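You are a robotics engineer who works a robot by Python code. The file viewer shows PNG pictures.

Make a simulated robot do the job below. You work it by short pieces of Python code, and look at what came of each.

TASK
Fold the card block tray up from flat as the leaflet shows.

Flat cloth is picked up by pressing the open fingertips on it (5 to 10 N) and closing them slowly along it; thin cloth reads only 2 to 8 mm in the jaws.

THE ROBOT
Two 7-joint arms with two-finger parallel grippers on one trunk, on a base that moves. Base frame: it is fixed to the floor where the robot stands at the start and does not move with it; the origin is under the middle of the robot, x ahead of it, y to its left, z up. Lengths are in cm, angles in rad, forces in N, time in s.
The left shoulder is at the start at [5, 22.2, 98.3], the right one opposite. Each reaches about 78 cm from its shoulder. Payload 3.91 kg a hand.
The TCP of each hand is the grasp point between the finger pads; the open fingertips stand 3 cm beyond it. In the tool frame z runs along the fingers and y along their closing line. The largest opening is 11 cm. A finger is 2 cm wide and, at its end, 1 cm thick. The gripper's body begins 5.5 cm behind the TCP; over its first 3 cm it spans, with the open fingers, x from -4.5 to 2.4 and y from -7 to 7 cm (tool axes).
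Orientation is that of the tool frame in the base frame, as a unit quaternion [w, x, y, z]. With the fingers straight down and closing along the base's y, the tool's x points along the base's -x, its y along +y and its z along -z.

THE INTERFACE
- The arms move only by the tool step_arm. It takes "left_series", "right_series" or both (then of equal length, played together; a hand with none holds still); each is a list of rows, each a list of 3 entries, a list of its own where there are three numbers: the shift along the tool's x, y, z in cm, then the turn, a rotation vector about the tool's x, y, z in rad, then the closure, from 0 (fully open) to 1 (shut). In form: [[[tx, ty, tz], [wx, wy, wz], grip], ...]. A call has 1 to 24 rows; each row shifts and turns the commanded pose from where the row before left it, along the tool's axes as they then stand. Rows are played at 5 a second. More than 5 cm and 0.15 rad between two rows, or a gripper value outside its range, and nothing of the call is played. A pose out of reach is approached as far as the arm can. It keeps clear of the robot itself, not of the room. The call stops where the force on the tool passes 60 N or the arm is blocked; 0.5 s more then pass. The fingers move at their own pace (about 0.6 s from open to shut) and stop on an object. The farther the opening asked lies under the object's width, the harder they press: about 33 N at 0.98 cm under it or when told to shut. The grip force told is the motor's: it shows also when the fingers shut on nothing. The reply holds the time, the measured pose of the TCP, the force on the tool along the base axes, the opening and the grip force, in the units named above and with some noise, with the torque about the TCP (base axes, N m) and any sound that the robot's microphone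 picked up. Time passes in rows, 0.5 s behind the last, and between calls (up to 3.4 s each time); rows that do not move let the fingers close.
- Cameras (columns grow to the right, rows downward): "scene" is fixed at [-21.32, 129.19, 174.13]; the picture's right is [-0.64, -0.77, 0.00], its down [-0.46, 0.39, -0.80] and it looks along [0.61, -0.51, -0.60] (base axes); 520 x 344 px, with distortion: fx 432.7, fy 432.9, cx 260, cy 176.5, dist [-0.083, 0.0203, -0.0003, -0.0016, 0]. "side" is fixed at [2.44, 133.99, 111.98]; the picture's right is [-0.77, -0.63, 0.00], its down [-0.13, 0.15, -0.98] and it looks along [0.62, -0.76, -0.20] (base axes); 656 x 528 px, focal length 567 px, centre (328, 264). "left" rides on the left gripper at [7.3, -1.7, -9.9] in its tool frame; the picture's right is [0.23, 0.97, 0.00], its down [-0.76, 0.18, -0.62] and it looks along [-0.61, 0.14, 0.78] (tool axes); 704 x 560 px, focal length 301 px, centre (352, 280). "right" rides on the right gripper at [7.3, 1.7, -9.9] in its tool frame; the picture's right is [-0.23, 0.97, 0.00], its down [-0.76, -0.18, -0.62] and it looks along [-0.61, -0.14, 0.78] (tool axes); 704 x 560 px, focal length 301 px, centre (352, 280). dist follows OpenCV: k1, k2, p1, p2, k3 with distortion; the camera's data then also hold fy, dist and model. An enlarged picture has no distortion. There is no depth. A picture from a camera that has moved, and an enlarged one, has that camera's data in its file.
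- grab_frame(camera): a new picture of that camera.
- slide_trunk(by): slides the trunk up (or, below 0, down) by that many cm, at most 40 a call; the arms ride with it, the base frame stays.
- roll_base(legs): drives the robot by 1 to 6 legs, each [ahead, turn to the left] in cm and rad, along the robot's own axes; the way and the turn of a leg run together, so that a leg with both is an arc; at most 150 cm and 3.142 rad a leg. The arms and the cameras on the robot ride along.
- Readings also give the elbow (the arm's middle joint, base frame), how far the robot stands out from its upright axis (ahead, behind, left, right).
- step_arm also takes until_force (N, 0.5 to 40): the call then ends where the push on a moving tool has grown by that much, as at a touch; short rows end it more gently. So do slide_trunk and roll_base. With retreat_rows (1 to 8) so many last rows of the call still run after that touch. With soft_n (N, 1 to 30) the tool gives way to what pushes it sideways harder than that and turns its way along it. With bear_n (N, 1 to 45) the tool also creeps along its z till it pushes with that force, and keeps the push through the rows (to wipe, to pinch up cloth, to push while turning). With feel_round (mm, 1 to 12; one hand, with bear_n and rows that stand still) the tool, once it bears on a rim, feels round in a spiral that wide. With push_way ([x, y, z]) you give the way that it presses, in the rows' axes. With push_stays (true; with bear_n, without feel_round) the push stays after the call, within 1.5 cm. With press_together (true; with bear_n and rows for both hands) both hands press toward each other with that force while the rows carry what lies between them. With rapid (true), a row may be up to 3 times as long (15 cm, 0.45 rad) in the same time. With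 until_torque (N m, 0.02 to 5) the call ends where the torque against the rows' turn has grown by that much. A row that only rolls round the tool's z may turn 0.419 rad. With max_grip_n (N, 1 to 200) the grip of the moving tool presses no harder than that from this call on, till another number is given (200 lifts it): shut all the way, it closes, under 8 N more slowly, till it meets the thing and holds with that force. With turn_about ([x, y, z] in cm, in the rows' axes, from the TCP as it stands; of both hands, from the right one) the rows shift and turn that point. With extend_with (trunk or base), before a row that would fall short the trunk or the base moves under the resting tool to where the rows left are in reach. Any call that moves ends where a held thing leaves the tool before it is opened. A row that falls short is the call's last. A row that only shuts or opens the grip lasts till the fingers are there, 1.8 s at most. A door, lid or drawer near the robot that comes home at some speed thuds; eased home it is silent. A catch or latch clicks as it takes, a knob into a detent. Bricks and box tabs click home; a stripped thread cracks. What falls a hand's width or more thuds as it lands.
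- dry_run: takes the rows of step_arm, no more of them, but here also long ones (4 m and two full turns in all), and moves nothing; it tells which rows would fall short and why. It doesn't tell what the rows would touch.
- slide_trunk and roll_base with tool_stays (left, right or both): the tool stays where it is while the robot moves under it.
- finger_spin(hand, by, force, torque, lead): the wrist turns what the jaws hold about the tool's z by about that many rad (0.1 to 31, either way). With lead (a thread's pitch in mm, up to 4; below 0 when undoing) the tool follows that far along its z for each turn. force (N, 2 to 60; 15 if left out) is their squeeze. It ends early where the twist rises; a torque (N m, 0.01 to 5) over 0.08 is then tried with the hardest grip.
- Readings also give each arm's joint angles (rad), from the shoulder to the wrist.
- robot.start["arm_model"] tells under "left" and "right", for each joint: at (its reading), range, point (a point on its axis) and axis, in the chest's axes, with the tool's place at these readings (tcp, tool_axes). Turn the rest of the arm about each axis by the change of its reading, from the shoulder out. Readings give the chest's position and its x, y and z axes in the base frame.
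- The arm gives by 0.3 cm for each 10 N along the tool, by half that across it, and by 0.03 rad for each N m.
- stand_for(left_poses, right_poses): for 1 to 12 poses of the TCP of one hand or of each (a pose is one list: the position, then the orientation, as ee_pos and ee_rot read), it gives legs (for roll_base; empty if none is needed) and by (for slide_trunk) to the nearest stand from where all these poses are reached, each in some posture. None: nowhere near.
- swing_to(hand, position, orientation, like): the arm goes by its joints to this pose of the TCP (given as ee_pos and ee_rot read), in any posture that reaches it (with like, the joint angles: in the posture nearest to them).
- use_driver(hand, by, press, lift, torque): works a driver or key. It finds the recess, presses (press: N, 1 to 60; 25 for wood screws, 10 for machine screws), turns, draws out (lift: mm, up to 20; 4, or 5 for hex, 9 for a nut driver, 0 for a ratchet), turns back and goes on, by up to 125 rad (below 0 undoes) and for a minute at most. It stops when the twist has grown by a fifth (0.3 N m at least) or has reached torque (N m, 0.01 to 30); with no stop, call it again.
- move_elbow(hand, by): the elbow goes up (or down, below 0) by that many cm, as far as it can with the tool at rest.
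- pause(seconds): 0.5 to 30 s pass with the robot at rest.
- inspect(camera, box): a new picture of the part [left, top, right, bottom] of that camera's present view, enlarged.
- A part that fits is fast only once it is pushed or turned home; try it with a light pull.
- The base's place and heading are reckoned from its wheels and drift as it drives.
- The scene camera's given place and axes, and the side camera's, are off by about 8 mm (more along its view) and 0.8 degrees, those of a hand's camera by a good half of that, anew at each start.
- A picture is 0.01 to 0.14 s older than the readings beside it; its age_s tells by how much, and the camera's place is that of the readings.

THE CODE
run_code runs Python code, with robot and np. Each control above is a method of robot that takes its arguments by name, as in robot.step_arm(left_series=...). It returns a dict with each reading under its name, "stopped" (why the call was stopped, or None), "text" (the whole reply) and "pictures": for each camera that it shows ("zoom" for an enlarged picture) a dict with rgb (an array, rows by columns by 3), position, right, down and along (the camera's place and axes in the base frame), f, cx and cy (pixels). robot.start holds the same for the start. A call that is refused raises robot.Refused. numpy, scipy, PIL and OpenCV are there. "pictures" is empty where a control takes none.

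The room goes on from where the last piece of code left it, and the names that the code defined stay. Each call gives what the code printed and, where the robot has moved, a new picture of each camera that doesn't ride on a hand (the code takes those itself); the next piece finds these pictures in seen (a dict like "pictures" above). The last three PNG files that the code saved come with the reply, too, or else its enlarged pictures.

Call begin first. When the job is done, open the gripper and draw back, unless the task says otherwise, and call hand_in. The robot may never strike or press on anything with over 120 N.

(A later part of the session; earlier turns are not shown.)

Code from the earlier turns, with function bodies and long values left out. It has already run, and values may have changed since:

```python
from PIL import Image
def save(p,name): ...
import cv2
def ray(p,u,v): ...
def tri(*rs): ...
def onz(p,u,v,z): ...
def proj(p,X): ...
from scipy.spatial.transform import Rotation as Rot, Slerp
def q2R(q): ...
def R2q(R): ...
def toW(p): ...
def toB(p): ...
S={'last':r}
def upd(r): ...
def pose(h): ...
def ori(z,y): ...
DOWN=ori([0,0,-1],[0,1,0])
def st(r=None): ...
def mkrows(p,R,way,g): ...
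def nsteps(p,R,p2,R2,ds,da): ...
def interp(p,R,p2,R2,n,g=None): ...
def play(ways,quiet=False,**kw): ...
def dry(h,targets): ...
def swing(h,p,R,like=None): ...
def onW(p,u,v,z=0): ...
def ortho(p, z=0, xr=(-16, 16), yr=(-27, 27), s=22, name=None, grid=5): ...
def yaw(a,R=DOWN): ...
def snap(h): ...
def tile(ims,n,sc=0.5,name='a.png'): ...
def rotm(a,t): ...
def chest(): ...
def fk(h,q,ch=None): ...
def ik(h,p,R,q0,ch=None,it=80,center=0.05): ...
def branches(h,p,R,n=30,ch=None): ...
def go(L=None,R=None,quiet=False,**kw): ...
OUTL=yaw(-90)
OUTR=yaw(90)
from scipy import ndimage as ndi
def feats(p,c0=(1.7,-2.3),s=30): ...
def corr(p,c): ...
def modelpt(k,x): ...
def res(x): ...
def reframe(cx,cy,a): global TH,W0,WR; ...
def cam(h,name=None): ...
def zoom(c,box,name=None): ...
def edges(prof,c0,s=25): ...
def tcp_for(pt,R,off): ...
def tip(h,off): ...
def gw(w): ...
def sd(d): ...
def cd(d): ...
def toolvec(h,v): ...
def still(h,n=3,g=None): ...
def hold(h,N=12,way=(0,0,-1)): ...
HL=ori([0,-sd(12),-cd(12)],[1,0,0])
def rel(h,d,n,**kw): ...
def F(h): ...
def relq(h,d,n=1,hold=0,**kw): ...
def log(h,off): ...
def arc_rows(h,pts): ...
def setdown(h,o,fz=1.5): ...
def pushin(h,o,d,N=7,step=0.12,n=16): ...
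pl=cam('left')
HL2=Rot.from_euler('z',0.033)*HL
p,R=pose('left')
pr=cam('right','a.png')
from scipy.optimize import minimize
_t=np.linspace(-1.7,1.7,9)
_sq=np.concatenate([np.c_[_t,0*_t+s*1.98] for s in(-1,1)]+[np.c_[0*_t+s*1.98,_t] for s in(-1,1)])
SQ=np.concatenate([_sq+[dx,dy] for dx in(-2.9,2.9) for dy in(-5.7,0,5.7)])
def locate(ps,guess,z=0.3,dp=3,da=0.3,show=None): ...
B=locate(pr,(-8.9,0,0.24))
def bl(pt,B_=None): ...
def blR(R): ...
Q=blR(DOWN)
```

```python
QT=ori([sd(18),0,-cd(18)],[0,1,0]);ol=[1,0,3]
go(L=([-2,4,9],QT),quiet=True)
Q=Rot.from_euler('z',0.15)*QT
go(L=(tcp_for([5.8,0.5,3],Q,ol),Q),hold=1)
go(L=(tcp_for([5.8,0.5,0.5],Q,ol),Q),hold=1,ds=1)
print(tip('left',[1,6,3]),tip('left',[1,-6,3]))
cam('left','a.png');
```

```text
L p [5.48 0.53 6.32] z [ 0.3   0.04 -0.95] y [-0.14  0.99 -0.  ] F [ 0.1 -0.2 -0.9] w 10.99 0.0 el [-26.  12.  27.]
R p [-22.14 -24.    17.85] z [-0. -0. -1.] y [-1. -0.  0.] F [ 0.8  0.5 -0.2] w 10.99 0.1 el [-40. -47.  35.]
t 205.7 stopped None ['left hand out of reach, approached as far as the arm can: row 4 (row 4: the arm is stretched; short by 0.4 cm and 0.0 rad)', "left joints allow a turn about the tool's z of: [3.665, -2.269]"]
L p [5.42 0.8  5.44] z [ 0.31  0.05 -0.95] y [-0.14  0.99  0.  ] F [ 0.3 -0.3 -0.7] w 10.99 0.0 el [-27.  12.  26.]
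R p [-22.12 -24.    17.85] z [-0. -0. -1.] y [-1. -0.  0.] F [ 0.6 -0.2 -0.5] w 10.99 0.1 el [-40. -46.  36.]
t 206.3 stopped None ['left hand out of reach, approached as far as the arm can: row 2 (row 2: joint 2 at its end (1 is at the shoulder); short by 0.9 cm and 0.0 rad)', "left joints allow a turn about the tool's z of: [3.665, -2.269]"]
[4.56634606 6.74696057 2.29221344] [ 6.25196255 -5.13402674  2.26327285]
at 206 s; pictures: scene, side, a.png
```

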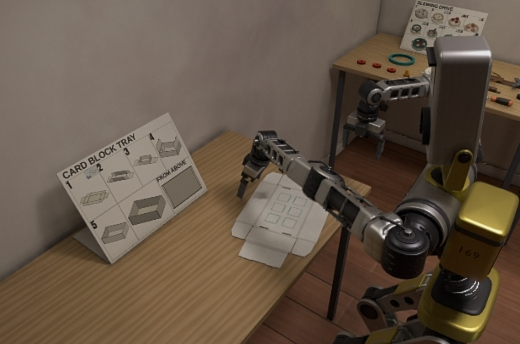

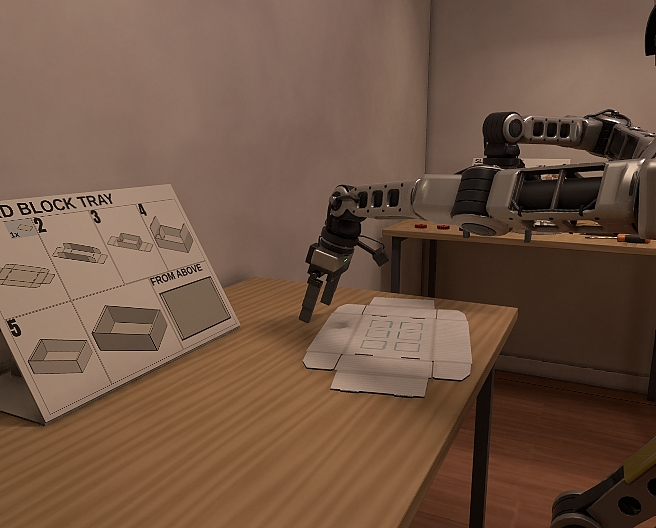

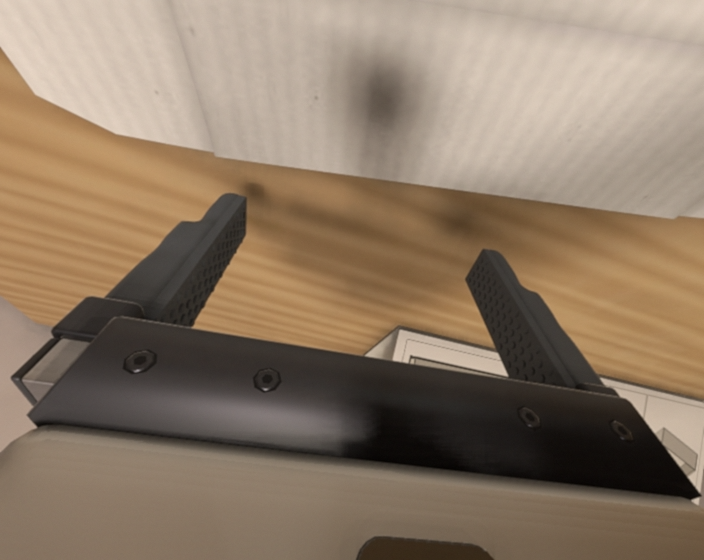

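```python
go(L=([-1,3,9],QT),quiet=True)
upd(robot.roll_base(legs=[[5,0]]));print(toW(S['last']['chest position']))
Q=Rot.from_euler('z',0.2)*QT
go(L=(tcp_for([6.2,1,3],Q,ol),Q),hold=1,quiet=True)
go(L=(tcp_for([6.2,1,0.6],Q,ol),Q),hold=1,ds=1)
print(tip('left',[1,6,3]),tip('left',[1,-6,3]))
p=cam('left','a.png');ortho(p,z=0.3,xr=(-10,14),yr=(-14,16),s=18,name='b.png');
```

```text
[-53.21191024   1.81210393  28.59      ]
L p [6.28 0.94 3.69] z [ 0.3   0.06 -0.95] y [-0.21  0.98  0.  ] F [-0.4  0.2 -0.1] w 10.99 0.1 el [-19.  19.  30.]
R p [-17.25 -24.17  17.74] z [-0. -0. -1.] y [-1. -0.  0.] F [0.2 0.2 0.5] w 10.99 0.0 el [-35. -47.  35.]
t 210.8 stopped None ["left joints allow a turn about the tool's z of: [4.014, -1.92]"]
[5.01007596 6.80699696 0.53034183] [ 7.47095344 -4.93796197  0.52565871]
at 211 s; pictures: scene, side, a.png, b.png
```

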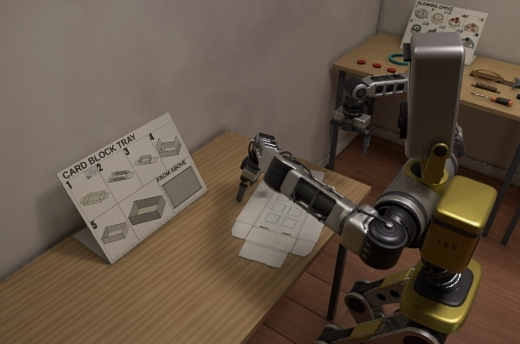

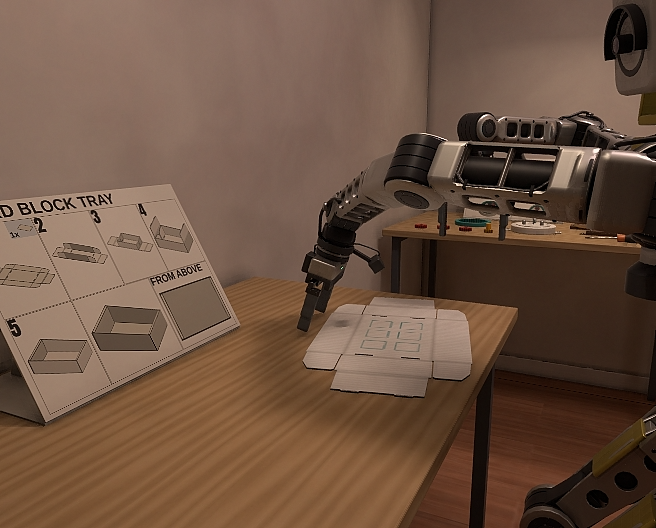

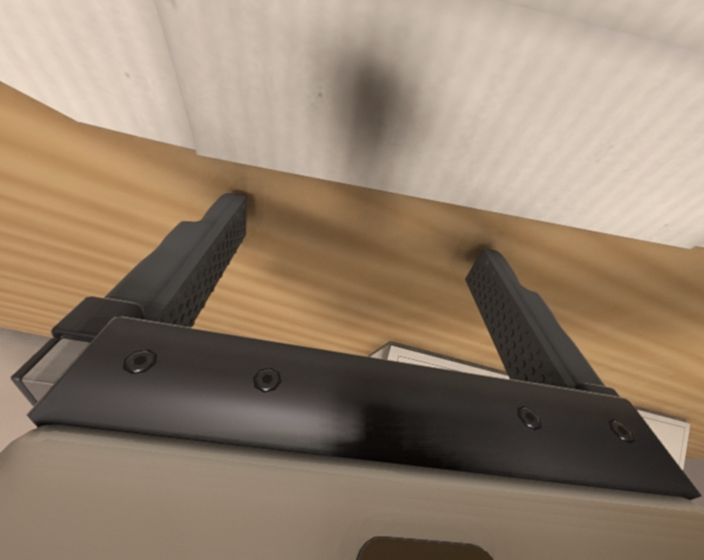

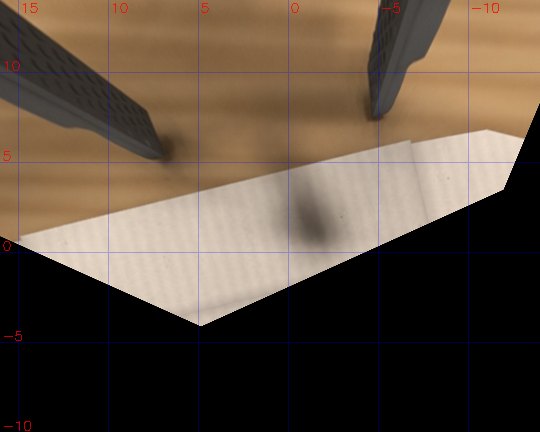

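```python
upd(robot.step_arm(**still('left',8),bear_n=3,push_way=toolvec('left',[0,0,-1])));st()
p,R=pose('left');Q=ori([sd(12),0,-cd(12)],[0,1,0]);t=tcp_for([-2.9,0.5,tip('left',ol)[2]],Q,ol)
play({'left':interp(p,R,t,Q,18)},bear_n=3,push_way=toolvec('left',[0,0,-1]))
go(L=(pose('left')[0]+[1,0,4],None),ds=1,quiet=True)
go(L=([-14,14,18],OUTL),R=([-22,-10,18],OUTR),hold=2,quiet=True)
pr=cam('right','a.png');pl=cam('left');B=locate([pr],(-16.5,0,0));locate([pl],(-16.5,0,0));ortho(pr,z=0.3,xr=(-36,4),yr=(-24,26),s=18,name='b.png');
```

```text
L p [6.23 0.74 3.13] z [ 0.3   0.06 -0.95] y [-0.21  0.98  0.  ] F [-0.2  1.2  3.8] w 10.99 0.0 el [-19.  19.  30.]
R p [-17.27 -24.16  17.76] z [-0. -0. -1.] y [-1. -0.  0.] F [-0.6 -0.1 -0.2] w 10.99 0.0 el [-35. -46.  35.]
t 212.6 stopped None ["left joints allow a turn about the tool's z of: [4.014, -1.92]"]
L p [-2.53  0.76  3.18] z [ 0.22 -0.   -0.98] y [ 0.  1. -0.] F [ 1.  -0.9  1.4] w 10.99 0.1 el [-19.  24.  33.]
R p [-17.26 -24.17  17.74] z [-0. -0. -1.] y [-1. -0.  0.] F [-0.9 -0.5  0.2] w 10.99 0.0 el [-35. -47.  35.]
t 216.6 stopped None ["left joints allow a turn about the tool's z of: [4.189, -1.745]"]
blank at [-16.735   1.284   0.055] score 0.055
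blank at [-17.066   1.341   0.054] score 0.049
at 221 s; pictures: scene, side, a.png, b.png
```

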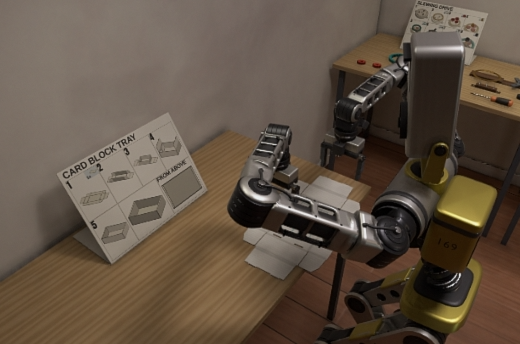

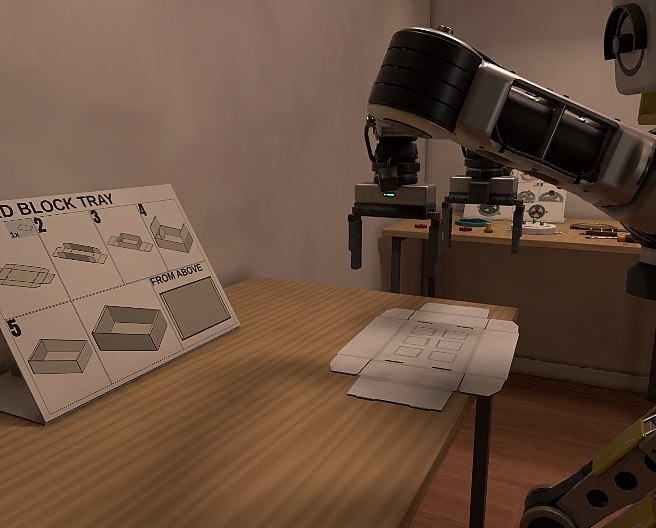

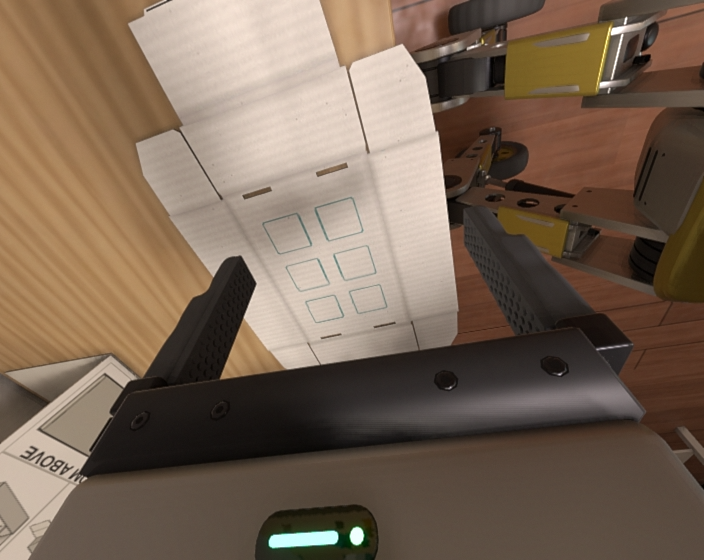

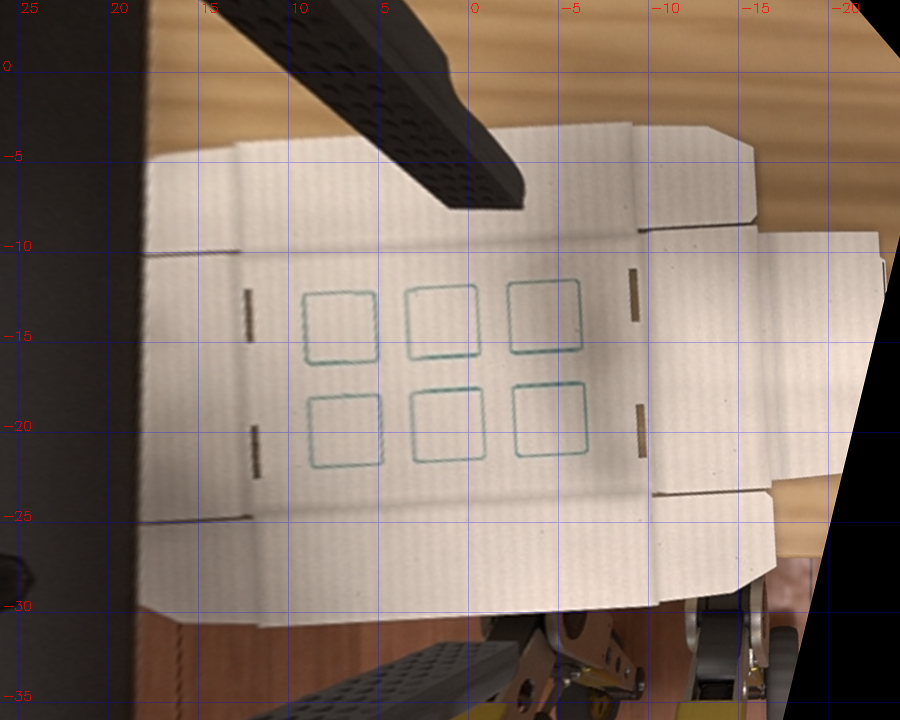

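```python
B=np.array([-16.8,1.3,0.055])
def wall_way(side,yy,ths,tilt=lambda t:25,depth=lambda t:1.7,Rb=None,hx=7.15,L=6.4):
    # side=-1: near wall. outer pad of right hand follows the wall's edge / outer face
    way=[]
    for t in ths:
        al=tilt(t);R=ori([-side*sd(al),0,-cd(al)],[-1,0,0]);off=[0,-side*5.5,3]
        u=np.array([side*cd(t),0,sd(t)]);n=np.array([side*sd(t),0,-cd(t)]);H=np.array([side*hx,yy,0.15])
        if t<90-al: P=H+L*u+0.15*n+depth(t)*R.apply([0,0,1])
        else: P=H+(L-depth(t))*u+0.15*n
        way.append((tcp_for(bl(P),blR(R),off),blR(R),0))
    return way
Q=blR(HL)
go(L=(tcp_for(bl([1.5,7,4]),Q,[0,0,3]),Q,gw(3)),hold=1,quiet=True)
go(L=(tcp_for(bl([1.5,7,0.8]),Q,[0,0,3]),Q),ds=1,hold=1,quiet=True)
upd(robot.step_arm(**still('left',6),bear_n=12,push_way=toolvec('left',[0,0,-1]),push_stays=True));st()
w=wall_way(-1,-3.5,[0,20,40,60,80,100])
pre=(w[0][0]+[-1.5,0,5],w[0][1]);pre2=(w[0][0]+[-1.5,0,0],w[0][1])
print(dry('right',[pre,pre2]+w))
```

```text
L p [-15.79   9.06   3.42] z [ 0.01 -0.21 -0.98] y [1.   0.05 0.  ] F [-1.5  2.2 12.5] w 3.03 0.0 el [-23.  39.  32.]
R p [-21.84  -9.79  18.06] z [-0. -0. -1.] y [-1. -0.  0.] F [ 0.3 -0.9  0. ] w 10.99 0.1 el [-27. -38.  40.]
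t 225.3 stopped None ["left joints allow a turn about the tool's z of: [2.793, -3.142]"]
right hand would fall short: row 1 (row 1: joint 4 at its end (1 is at the shoulder); short by 2.2 cm and 0.07 rad; another posture of the arm reaches the last pose; with extend_with the robot looks for a place from which the rows are in reach)
at 225 s; pictures: scene, side
```

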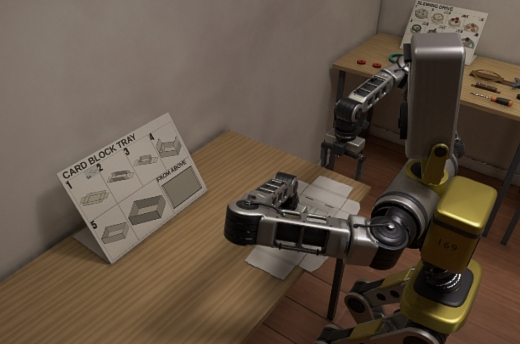

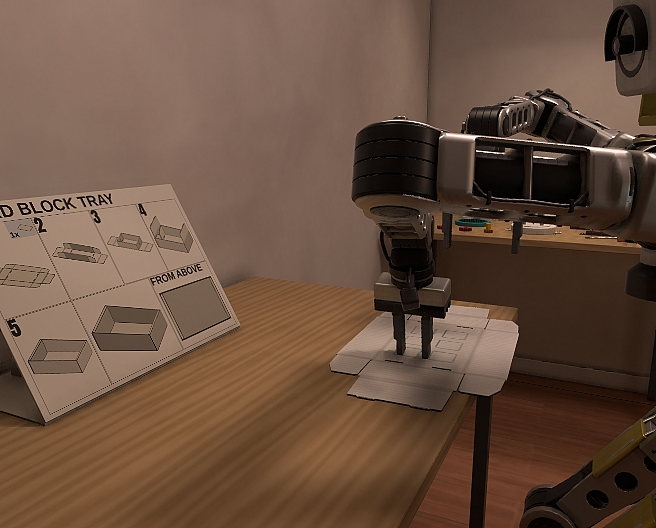

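```python
go(L=(pose('left')[0]+[0,0,8],None),ds=2,quiet=True)
upd(robot.roll_base(legs=[[-6,0]]));print(toW(S['last']['chest position']))
go(L=([-15,14,18],OUTL),R=([-20,-8,16],OUTR),hold=2,quiet=True)
pr=cam('right');B=locate([pr],(-16.5,1,0));BL=locate(cam('left'),(-16.5,1,0))
Q=blR(HL)
go(L=(tcp_for(bl([1.5,7,4],BL),Q,[0,0,3]),Q,gw(3)),hold=1,quiet=True)
go(L=(tcp_for(bl([1.5,7,0.8],BL),Q,[0,0,3]),Q),ds=1,hold=1,quiet=True)
upd(robot.step_arm(**still('left',6),bear_n=12,push_way=toolvec('left',[0,0,-1]),push_stays=True));st()
w=wall_way(-1,-3.5,[0,20,40,60,80,100])
pre=(w[0][0]+[-1.5,0,5],w[0][1]);pre2=(w[0][0]+[-1.2,0,0],w[0][1])
print(dry('right',[pre,pre2]+w))
```

```text
[-59.13849877   1.81906128  28.51      ]
blank at [-16.797   1.502   0.056] score 0.065
blank at [-17.013   1.362   0.053] score 0.029
L p [-15.87   8.91   3.47] z [ 0.01 -0.21 -0.98] y [ 1.    0.05 -0.  ] F [-1.9  1.1 11.7] w 3.02 0.1 el [-28.  38.  30.]
R p [-20.08  -8.08  15.89] z [ 0.  0. -1.] y [-1. -0. -0.] F [-0.4  0.3  0.1] w 10.99 0.0 el [-30. -35.  39.]
t 233.1 stopped None ["left joints allow a turn about the tool's z of: [2.618, -3.665]"]
every row is in reach
at 233 s; pictures: scene, side
```

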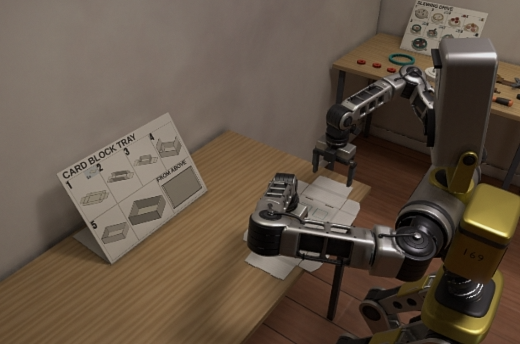

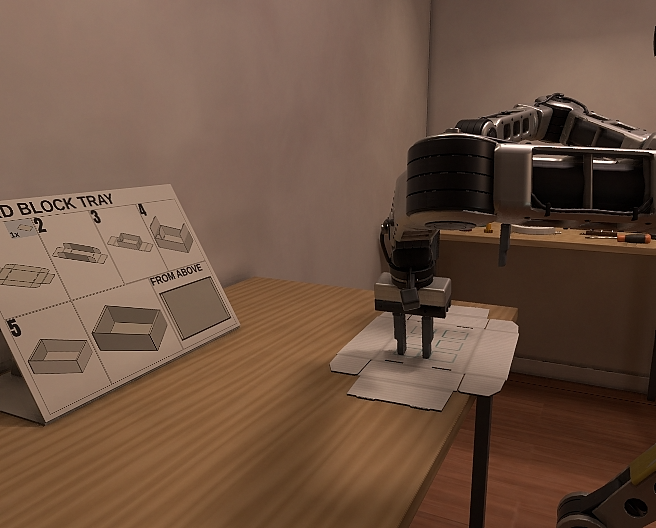

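```python
tl=lambda t: 33 if t<40 else max(33-(t-40)*0.4,10)
dp=lambda t: 2.0
w=wall_way(-1,-3.5,np.arange(0,41,4),tl,dp)
pre=(w[0][0]+[-2,0,5],w[0][1]);pre2=(w[0][0]+[-1.5,0,-0.3],w[0][1]);pre3=(w[0][0]+[-0.2,0,-0.3],w[0][1])
t=dry('right',[pre,pre2]+w);print(t)
if t.startswith('every'):
    go(R=pre,hold=1,quiet=True);go(R=pre2,ds=1,hold=1,quiet=True);go(R=pre3,ds=0.5,hold=1)
    zoom('side',[420,270,560,400],'b.png')
    play({'right':w+[w[-1]]*3},until_force=10);print(F('right'))
    zoom('side',[380,260,560,420],'c.png');cam('right','a.png')
```

```text
every row is in reach
L p [-15.87   8.91   3.47] z [ 0.01 -0.21 -0.98] y [ 1.    0.05 -0.  ] F [-2.4  2.  11.3] w 3.02 0.0 el [-28.  38.  30.]
R p [-26.13  -2.42   3.3 ] z [ 0.54  0.03 -0.84] y [-0.84 -0.04 -0.54] F [-0.3 -0.8  0.4] w 10.99 0.1 el [-25. -25.  35.]
t 237.6 stopped None ["right joints allow a turn about the tool's z of: [3.316, -2.443]"]
L p [-15.62   8.94   3.49] z [ 0.02 -0.21 -0.98] y [1.   0.06 0.  ] F [ 1.9  0.3 11.4] w 3.03 0.1 el [-28.  38.  30.]
R p [-24.96  -2.59   7.95] z [ 0.54  0.03 -0.84] y [-0.84 -0.06 -0.54] F [-4.3 -2.5 -3.1] w 11.0 0.1 el [-26. -26.  39.]
t 240.6 stopped None ["right joints allow a turn about the tool's z of: [2.967, -3.84]"]
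[-4.35457117 -3.35638346 -2.95      ]
at 241 s; pictures: scene, side, b.png, c.png, a.png
```

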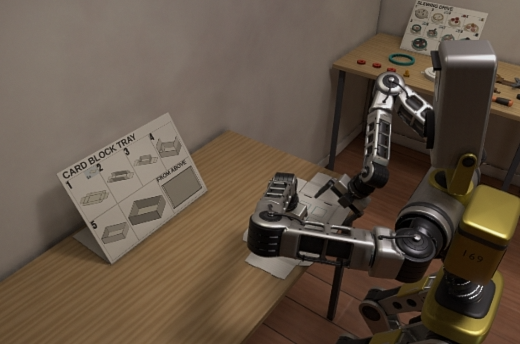

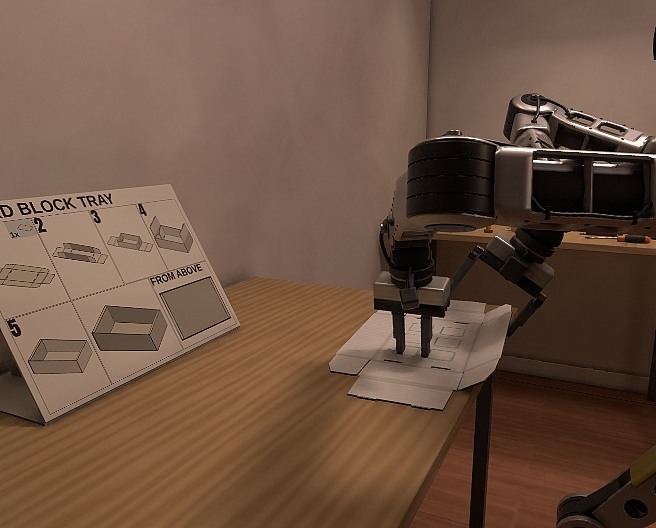

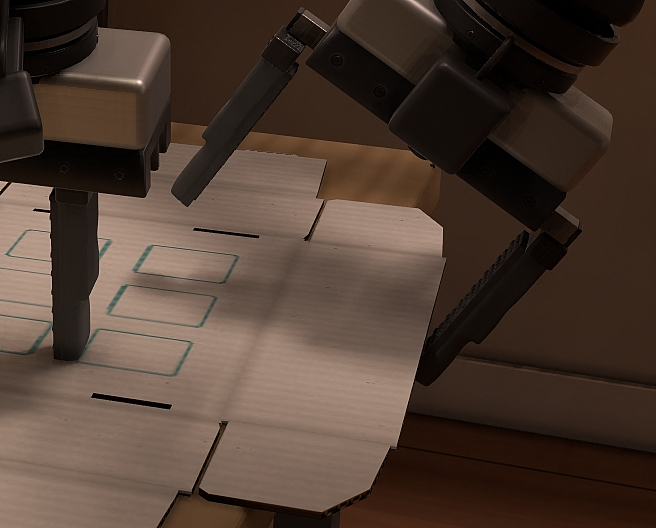

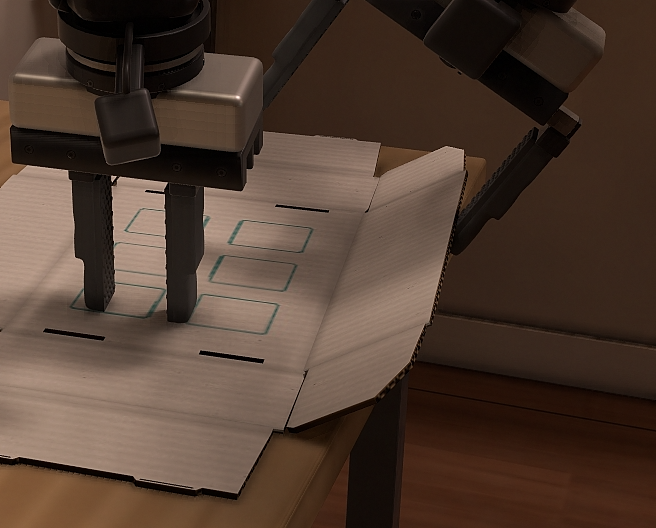

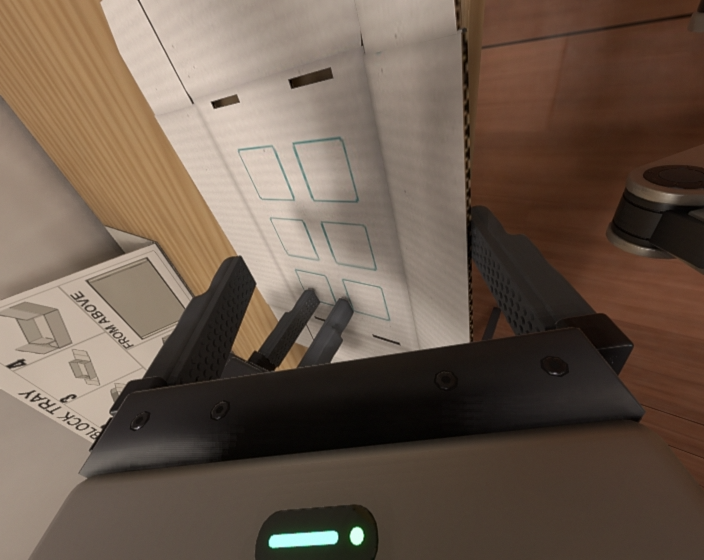

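```python
upd(robot.step_arm(**still('left',6),bear_n=24,push_way=toolvec('left',[0,0,-1]),push_stays=True));st()
HZ=0.15;TK=0.3
def rot_about(P,pt,ax,deg): return Rot.from_rotvec(np.array(ax,float)*np.radians(deg)).apply(P-np.array(pt,float))+pt
def panels(A,z=TK):
    # A: dict of angles: w-1,w1 (walls by x sign), e(sx,sy) ears, n(sy) end wall, f(sy) flap total
    out={}
    f3=lambda L: np.array([[a,b,z] for a,b in L],float)
    out['base']=f3([(-7.15,-11.3),(7.15,-11.3),(7.15,11.3),(-7.15,11.3)])
    for sx in(-1,1):
        W=lambda P: rot_about(P,[sx*7.15,0,HZ],[0,-sx,0],A.get(('w',sx),0))
        out['w',sx]=W(f3([(sx*7.15,-11),(sx*13.55,-11),(sx*13.55,11),(sx*7.15,11)]))
        for sy in(-1,1):
            P=f3([(sx*a,sy*b) for a,b in[(7.52,11),(13.3,11),(13.05,15.4),(11.8,17.85),(7.85,17.85),(7.52,17.5)]])
            out['e',sx,sy]=W(rot_about(P,[0,sy*11,HZ],[sy,0,0],A.get(('e',sx,sy),0)))
    for sy in(-1,1):
        N=lambda P: rot_about(P,[0,sy*11.3,HZ],[sy,0,0],A.get(('n',sy),0))
        f=A.get(('f',sy),0);f1=A.get(('f1',sy),f/2)
        F1=lambda P: N(rot_about(P,[0,sy*17.75,HZ],[sy,0,0],f1));F2=lambda P: F1(rot_about(P,[0,sy*18.35,HZ],[sy,0,0],f-f1))
        out['n',sy]=N(f3([(-7.32,sy*11.3),(-7.32,sy*17.75),(7.32,sy*17.75),(7.32,sy*11.3)]))
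        out['f',sy]=F2(f3([(a,sy*b) for a,b in[(-6.92,18.35),(-6.65,24.55),(-5.2,24.55),(-5,24.85),(-2.6,24.85),(-2.4,24.55),(2.4,24.55),(2.6,24.85),(5,24.85),(5.2,24.55),(6.65,24.55),(6.92,18.35)]]))
        for sx in(-1,1): out['s',sx,sy]=f3([(sx*2.33,sy*10.53),(sx*5.28,sy*10.53),(sx*5.28,sy*10.97),(sx*2.33,sy*10.97)])
    return out
def blm(P,b):
    c,s=np.cos(b[2]),np.sin(b[2]);return np.c_[b[0]+c*P[:,0]-s*P[:,1],b[1]+s*P[:,0]+c*P[:,1],P[:,2]]
def overlay(p,b,A,name,sc=1.5,z=TK):
    im=cv2.resize(p['rgb'],None,fx=sc,fy=sc,interpolation=cv2.INTER_CUBIC)
    for k,P in panels(A,z).items():
        X=toB(blm(P,b))
        for a,c in zip(X,np.roll(X,-1,0)):
            Ls=a+np.linspace(0,1,12)[:,None]*(c-a);Ls=Ls[(Ls-p['position'])@p['along']>2]
            if len(Ls)>1: cv2.polylines(im,[np.round(((proj(p,Ls)+0.5)*sc-0.5)*8).astype(np.int32)],False,(255,0,0),1,cv2.LINE_AA,3)
    Image.fromarray(im).save(name)
pr=cam('right');B=locate(pr,B,dp=2,da=0.15)
overlay(pr,B,{('w',-1):36},'a.png')
pl=cam('left');BL=locate(pl,B,dp=2,da=0.15);overlay(pl,BL,{('w',-1):36},'b.png')
```

```text
L p [-15.68   9.03   3.39] z [ 0.02 -0.21 -0.98] y [1.   0.06 0.  ] F [-1.   1.4 22.8] w 3.03 0.1 el [-28.  38.  30.]
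R p [-24.92  -2.55   7.98] z [ 0.54  0.03 -0.84] y [-0.84 -0.06 -0.54] F [-1.9 -2.1 -2.9] w 11.0 0.0 el [-26. -26.  39.]
t 242.0 stopped None ["left joints allow a turn about the tool's z of: [2.618, -3.316]"]
blank at [-16.489   1.457   0.071] score 0.068
blank at [-16.57    1.459   0.073] score 0.042
at 242 s; pictures: scene, side, a.png, b.png
```

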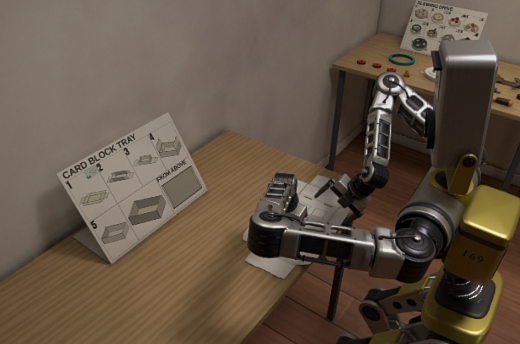

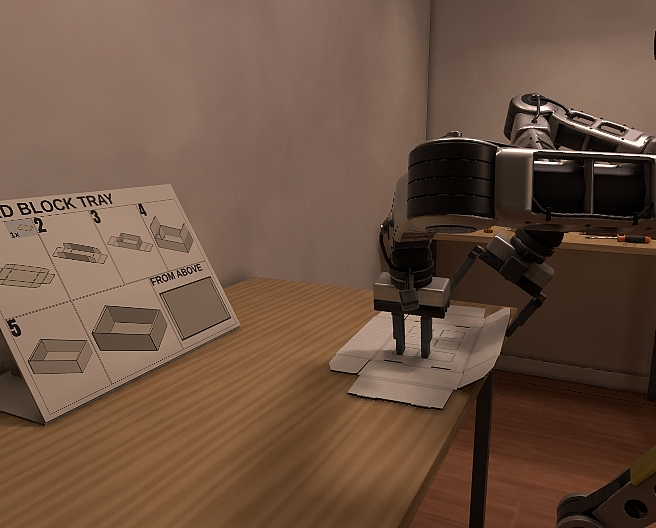

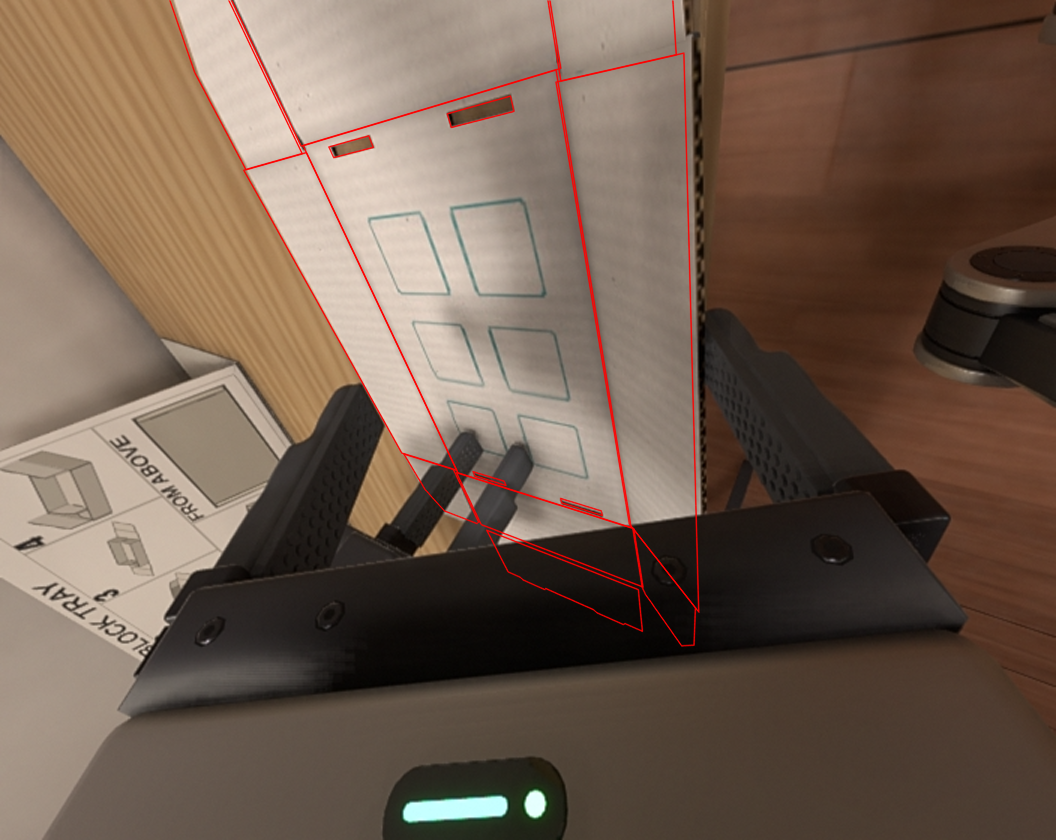

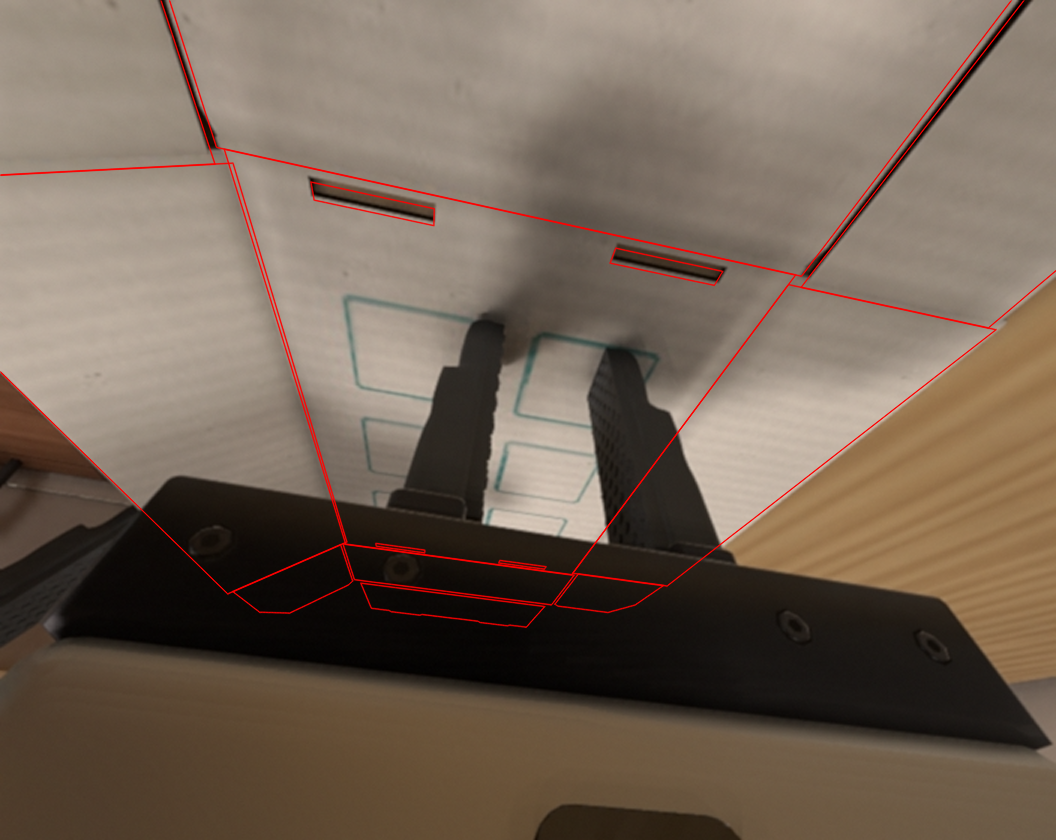

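```python
dp=lambda t: 1.6
w=wall_way(-1,-3.0,np.arange(43,77,3),tl,dp)
print(w[0][0],pose('right')[0])
play({'right':w+[w[-1]]*3},until_force=12);print(F('right'))
pr=cam('right');B=locate(pr,B,dp=2,da=0.2)
overlay(pr,B,{('w',-1):74},'a.png');zoom('side',[380,260,560,420],'c.png');
```

```text
[-24.25336384  -2.09940572   8.49319309] [-24.92448368  -2.55194219   7.98      ]
L p [-15.67   9.03   3.39] z [ 0.02 -0.21 -0.98] y [1.   0.06 0.01] F [-0.5  0.7 24.3] w 3.03 0.0 el [-28.  38.  30.]
R p [-20.48  -1.75   9.51] z [ 0.31  0.03 -0.95] y [-0.95 -0.07 -0.32] F [-4.2 -0.6 -1.6] w 11.0 0.8 el [-27. -29.  39.]
t 245.4 stopped None ["right joints allow a turn about the tool's z of: [2.967, -3.142]"]
[-4.53899667 -0.34001358 -1.26      ]
blank at [-16.409   1.352   0.075] score 0.086
at 245 s; pictures: scene, side, a.png, c.png
```

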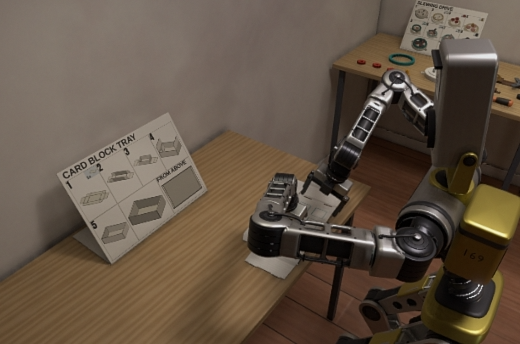

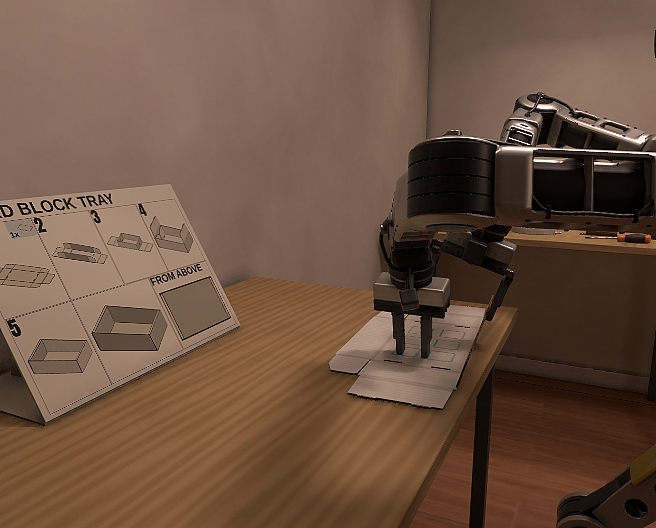

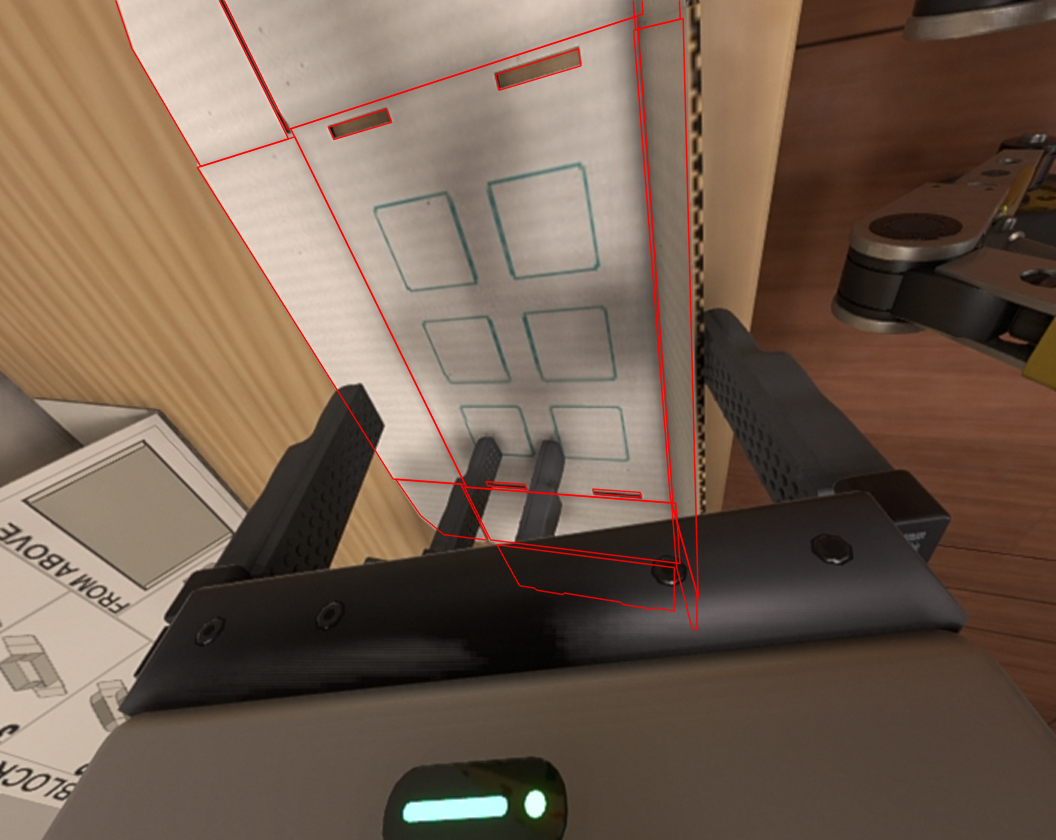

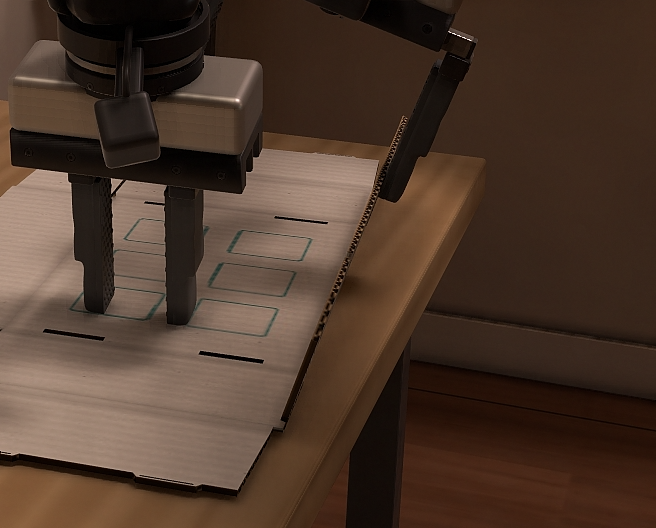

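```python
tl2=lambda t: float(np.interp(t,[76,100,130],[18,0,-10]))
dp=lambda t: 1.5
w=wall_way(-1,-3.0,np.arange(79,101,3),tl2,dp)
play({'right':w+[w[-1]]*5},until_force=12);print(F('right'))
pr=cam('right');B=locate(pr,B,dp=1,da=0.1)
overlay(pr,B,{('w',-1):98},'a.png',sc=1.2)
w=wall_way(-1,-3.0,np.arange(95,49,-5),lambda t:float(np.interp(t,[50,100],[10,0])),dp)
w=[(a+[0,0,max(0,w[0][0][2]-a[2])*0.0],b,c) for a,b,c in w]
play({'right':w+[w[-1]]*3});print(F('right'))
pr=cam('right');B=locate(pr,B,dp=1,da=0.1)
overlay(pr,B,{('w',-1):80},'b.png',sc=1.2);zoom('side',[380,260,560,420],'c.png');
```

```text
L p [-15.64   9.01   3.39] z [ 0.02 -0.22 -0.98] y [1.   0.06 0.01] F [ 0.2  0.1 23.4] w 3.03 0.0 el [-28.  38.  30.]
R p [-17.19  -1.69   8.17] z [-0.  0. -1.] y [-1.   -0.07  0.  ] F [-3.7  1.8  0.9] w 11.0 0.0 el [-26. -28.  35.]
t 248.2 stopped None ["right joints allow a turn about the tool's z of: [3.665, -2.618]"]
[-3.7482036   1.28490067  1.84      ]
blank at [-16.396   1.494   0.083] score 0.087
L p [-15.64   9.01   3.39] z [ 0.02 -0.21 -0.98] y [1.   0.06 0.01] F [-0.1  1.2 23.9] w 3.03 0.1 el [-28.  38.  30.]
R p [-22.09  -1.94   7.38] z [ 0.18  0.01 -0.98] y [-0.98 -0.08 -0.18] F [ 0.5  0.2 -0.4] w 10.99 0.0 el [-26. -29.  37.]
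t 251.5 stopped None ["right joints allow a turn about the tool's z of: [2.967, -2.967]"]
[ 0.02036286 -0.04566568  0.13      ]
blank at [-16.162   1.523   0.079] score 0.084
at 252 s; pictures: scene, side, a.png, b.png, c.png
```

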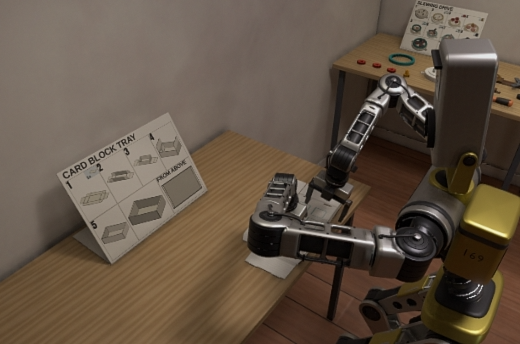

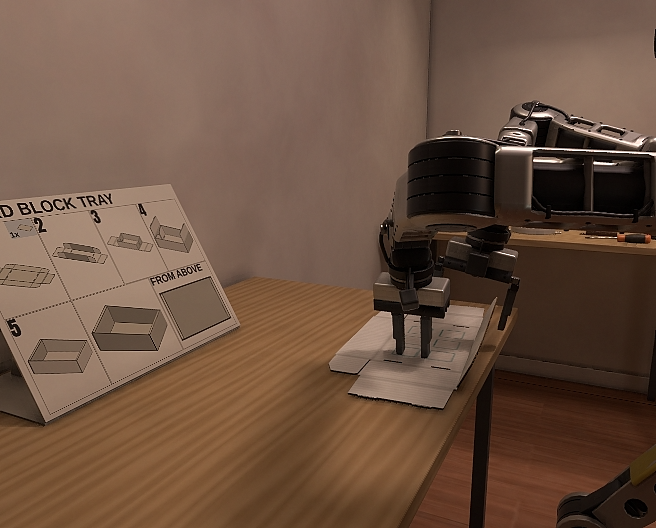

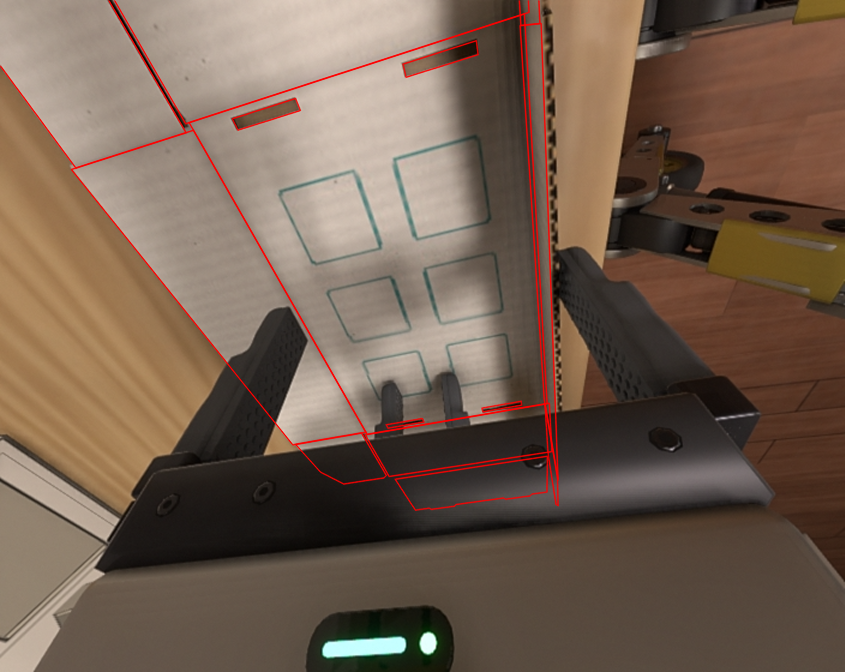

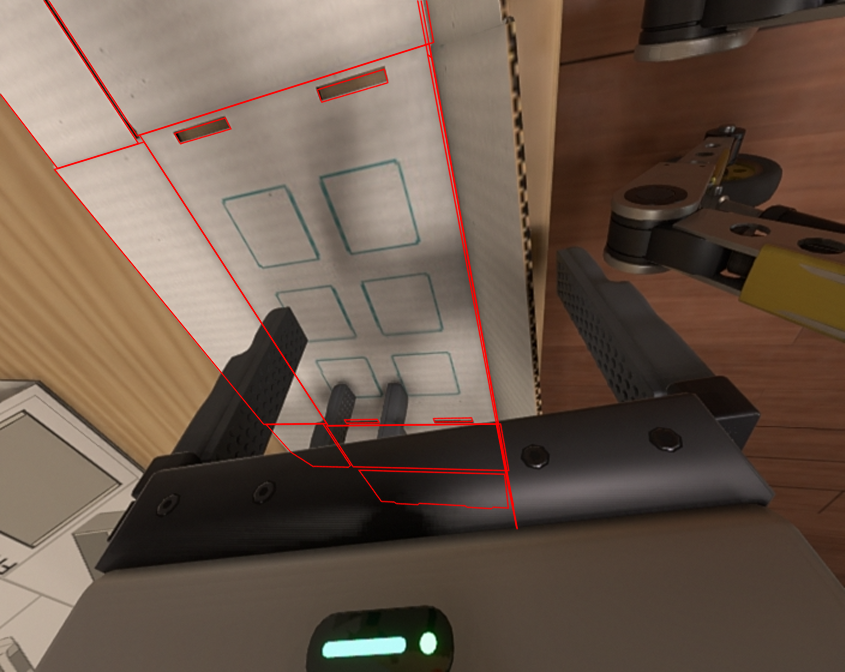

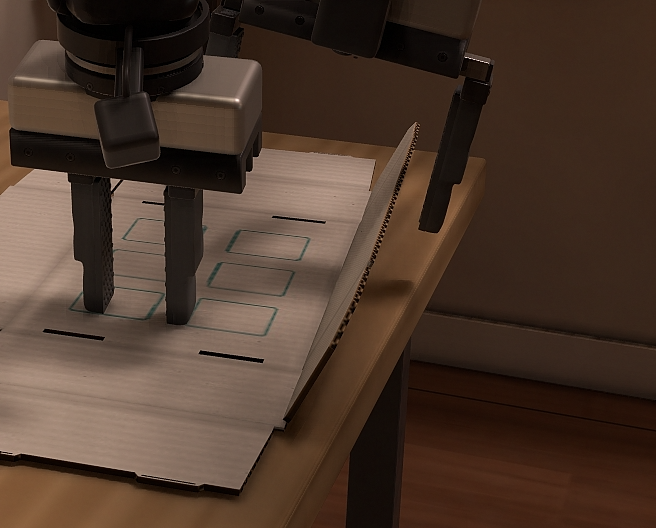

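```python
def fitang(p,b,A,key,pix,pan=None,z=TK,rng_=(-10,190)):
    best=[]
    for t in np.arange(rng_[0],rng_[1],0.5):
        A2=dict(A);A2[key]=t;P=panels(A2,z)[pan or key];P=toB(blm(P,b));e=0
        for uv in pix:
            o,d=ray(p,*uv);ds=[]
            for a,c in (list(zip(P,np.roll(P,-1,0)))[1:2] if key[0] in 'wn' else list(zip(P,np.roll(P,-1,0)))[1:-1]):
                Ls=a+np.linspace(0,1,60)[:,None]*(c-a);ds.append(np.linalg.norm(np.cross(Ls-o,d),axis=1).min())
            e+=min(ds)
        best.append((e/len(pix),t))
    best=np.array(best);k=[i for i in range(1,len(best)-1) if best[i,0]<=best[i-1,0] and best[i,0]<best[i+1,0] and best[i,0]<0.3]
    return [(float(best[i,1]),round(float(best[i,0]),2)) for i in k]
print(fitang(pr,B,{},('w',-1),[(516/1.2,150/1.2),(528/1.2,330/1.2)]))
tl2=lambda t: float(np.interp(t,[50,100,140],[10,0,-12]))
def overfold(tmax,t0=55,back=65,side=-1,yy=-3.0):
    w=wall_way(side,yy,np.r_[np.arange(t0,tmax,5),tmax],tl2,dp)
    go(R=w[0],ds=1,quiet=True)
    play({'right':w+[w[-1]]*6},until_force=14,quiet=True);print(F('right').round(1),S['last']['stopped'])
    p1=cam('right');z1=zoom('side',[380,260,560,420])
    w=wall_way(side,yy,np.arange(tmax-5,back-1,-7),tl2,dp)
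    play({'right':w+[w[-1]]*3},quiet=True);print(F('right').round(1))
    return p1,cam('right'),z1,zoom('side',[380,260,560,420])
p1,pr,z1,z2=overfold(127)
B1=locate(p1,B,dp=1,da=0.1);overlay(p1,B1,{('w',-1):124},'a.png',sc=1.2)
B=locate(pr,B,dp=1,da=0.1);overlay(pr,B,{('w',-1):90},'b.png',sc=1.2);tile([z1['rgb'],z2['rgb']],2,0.9,'c.png')
```

```text
[(64.0, 0.05)]
[-4.9 -1.2  1.5] None
[-0.4  0.3 -0. ]
blank at [-16.341   1.3     0.082] score 0.079
blank at [-16.416   1.449   0.081] score 0.09
at 260 s; pictures: scene, side, a.png, b.png, c.png
```

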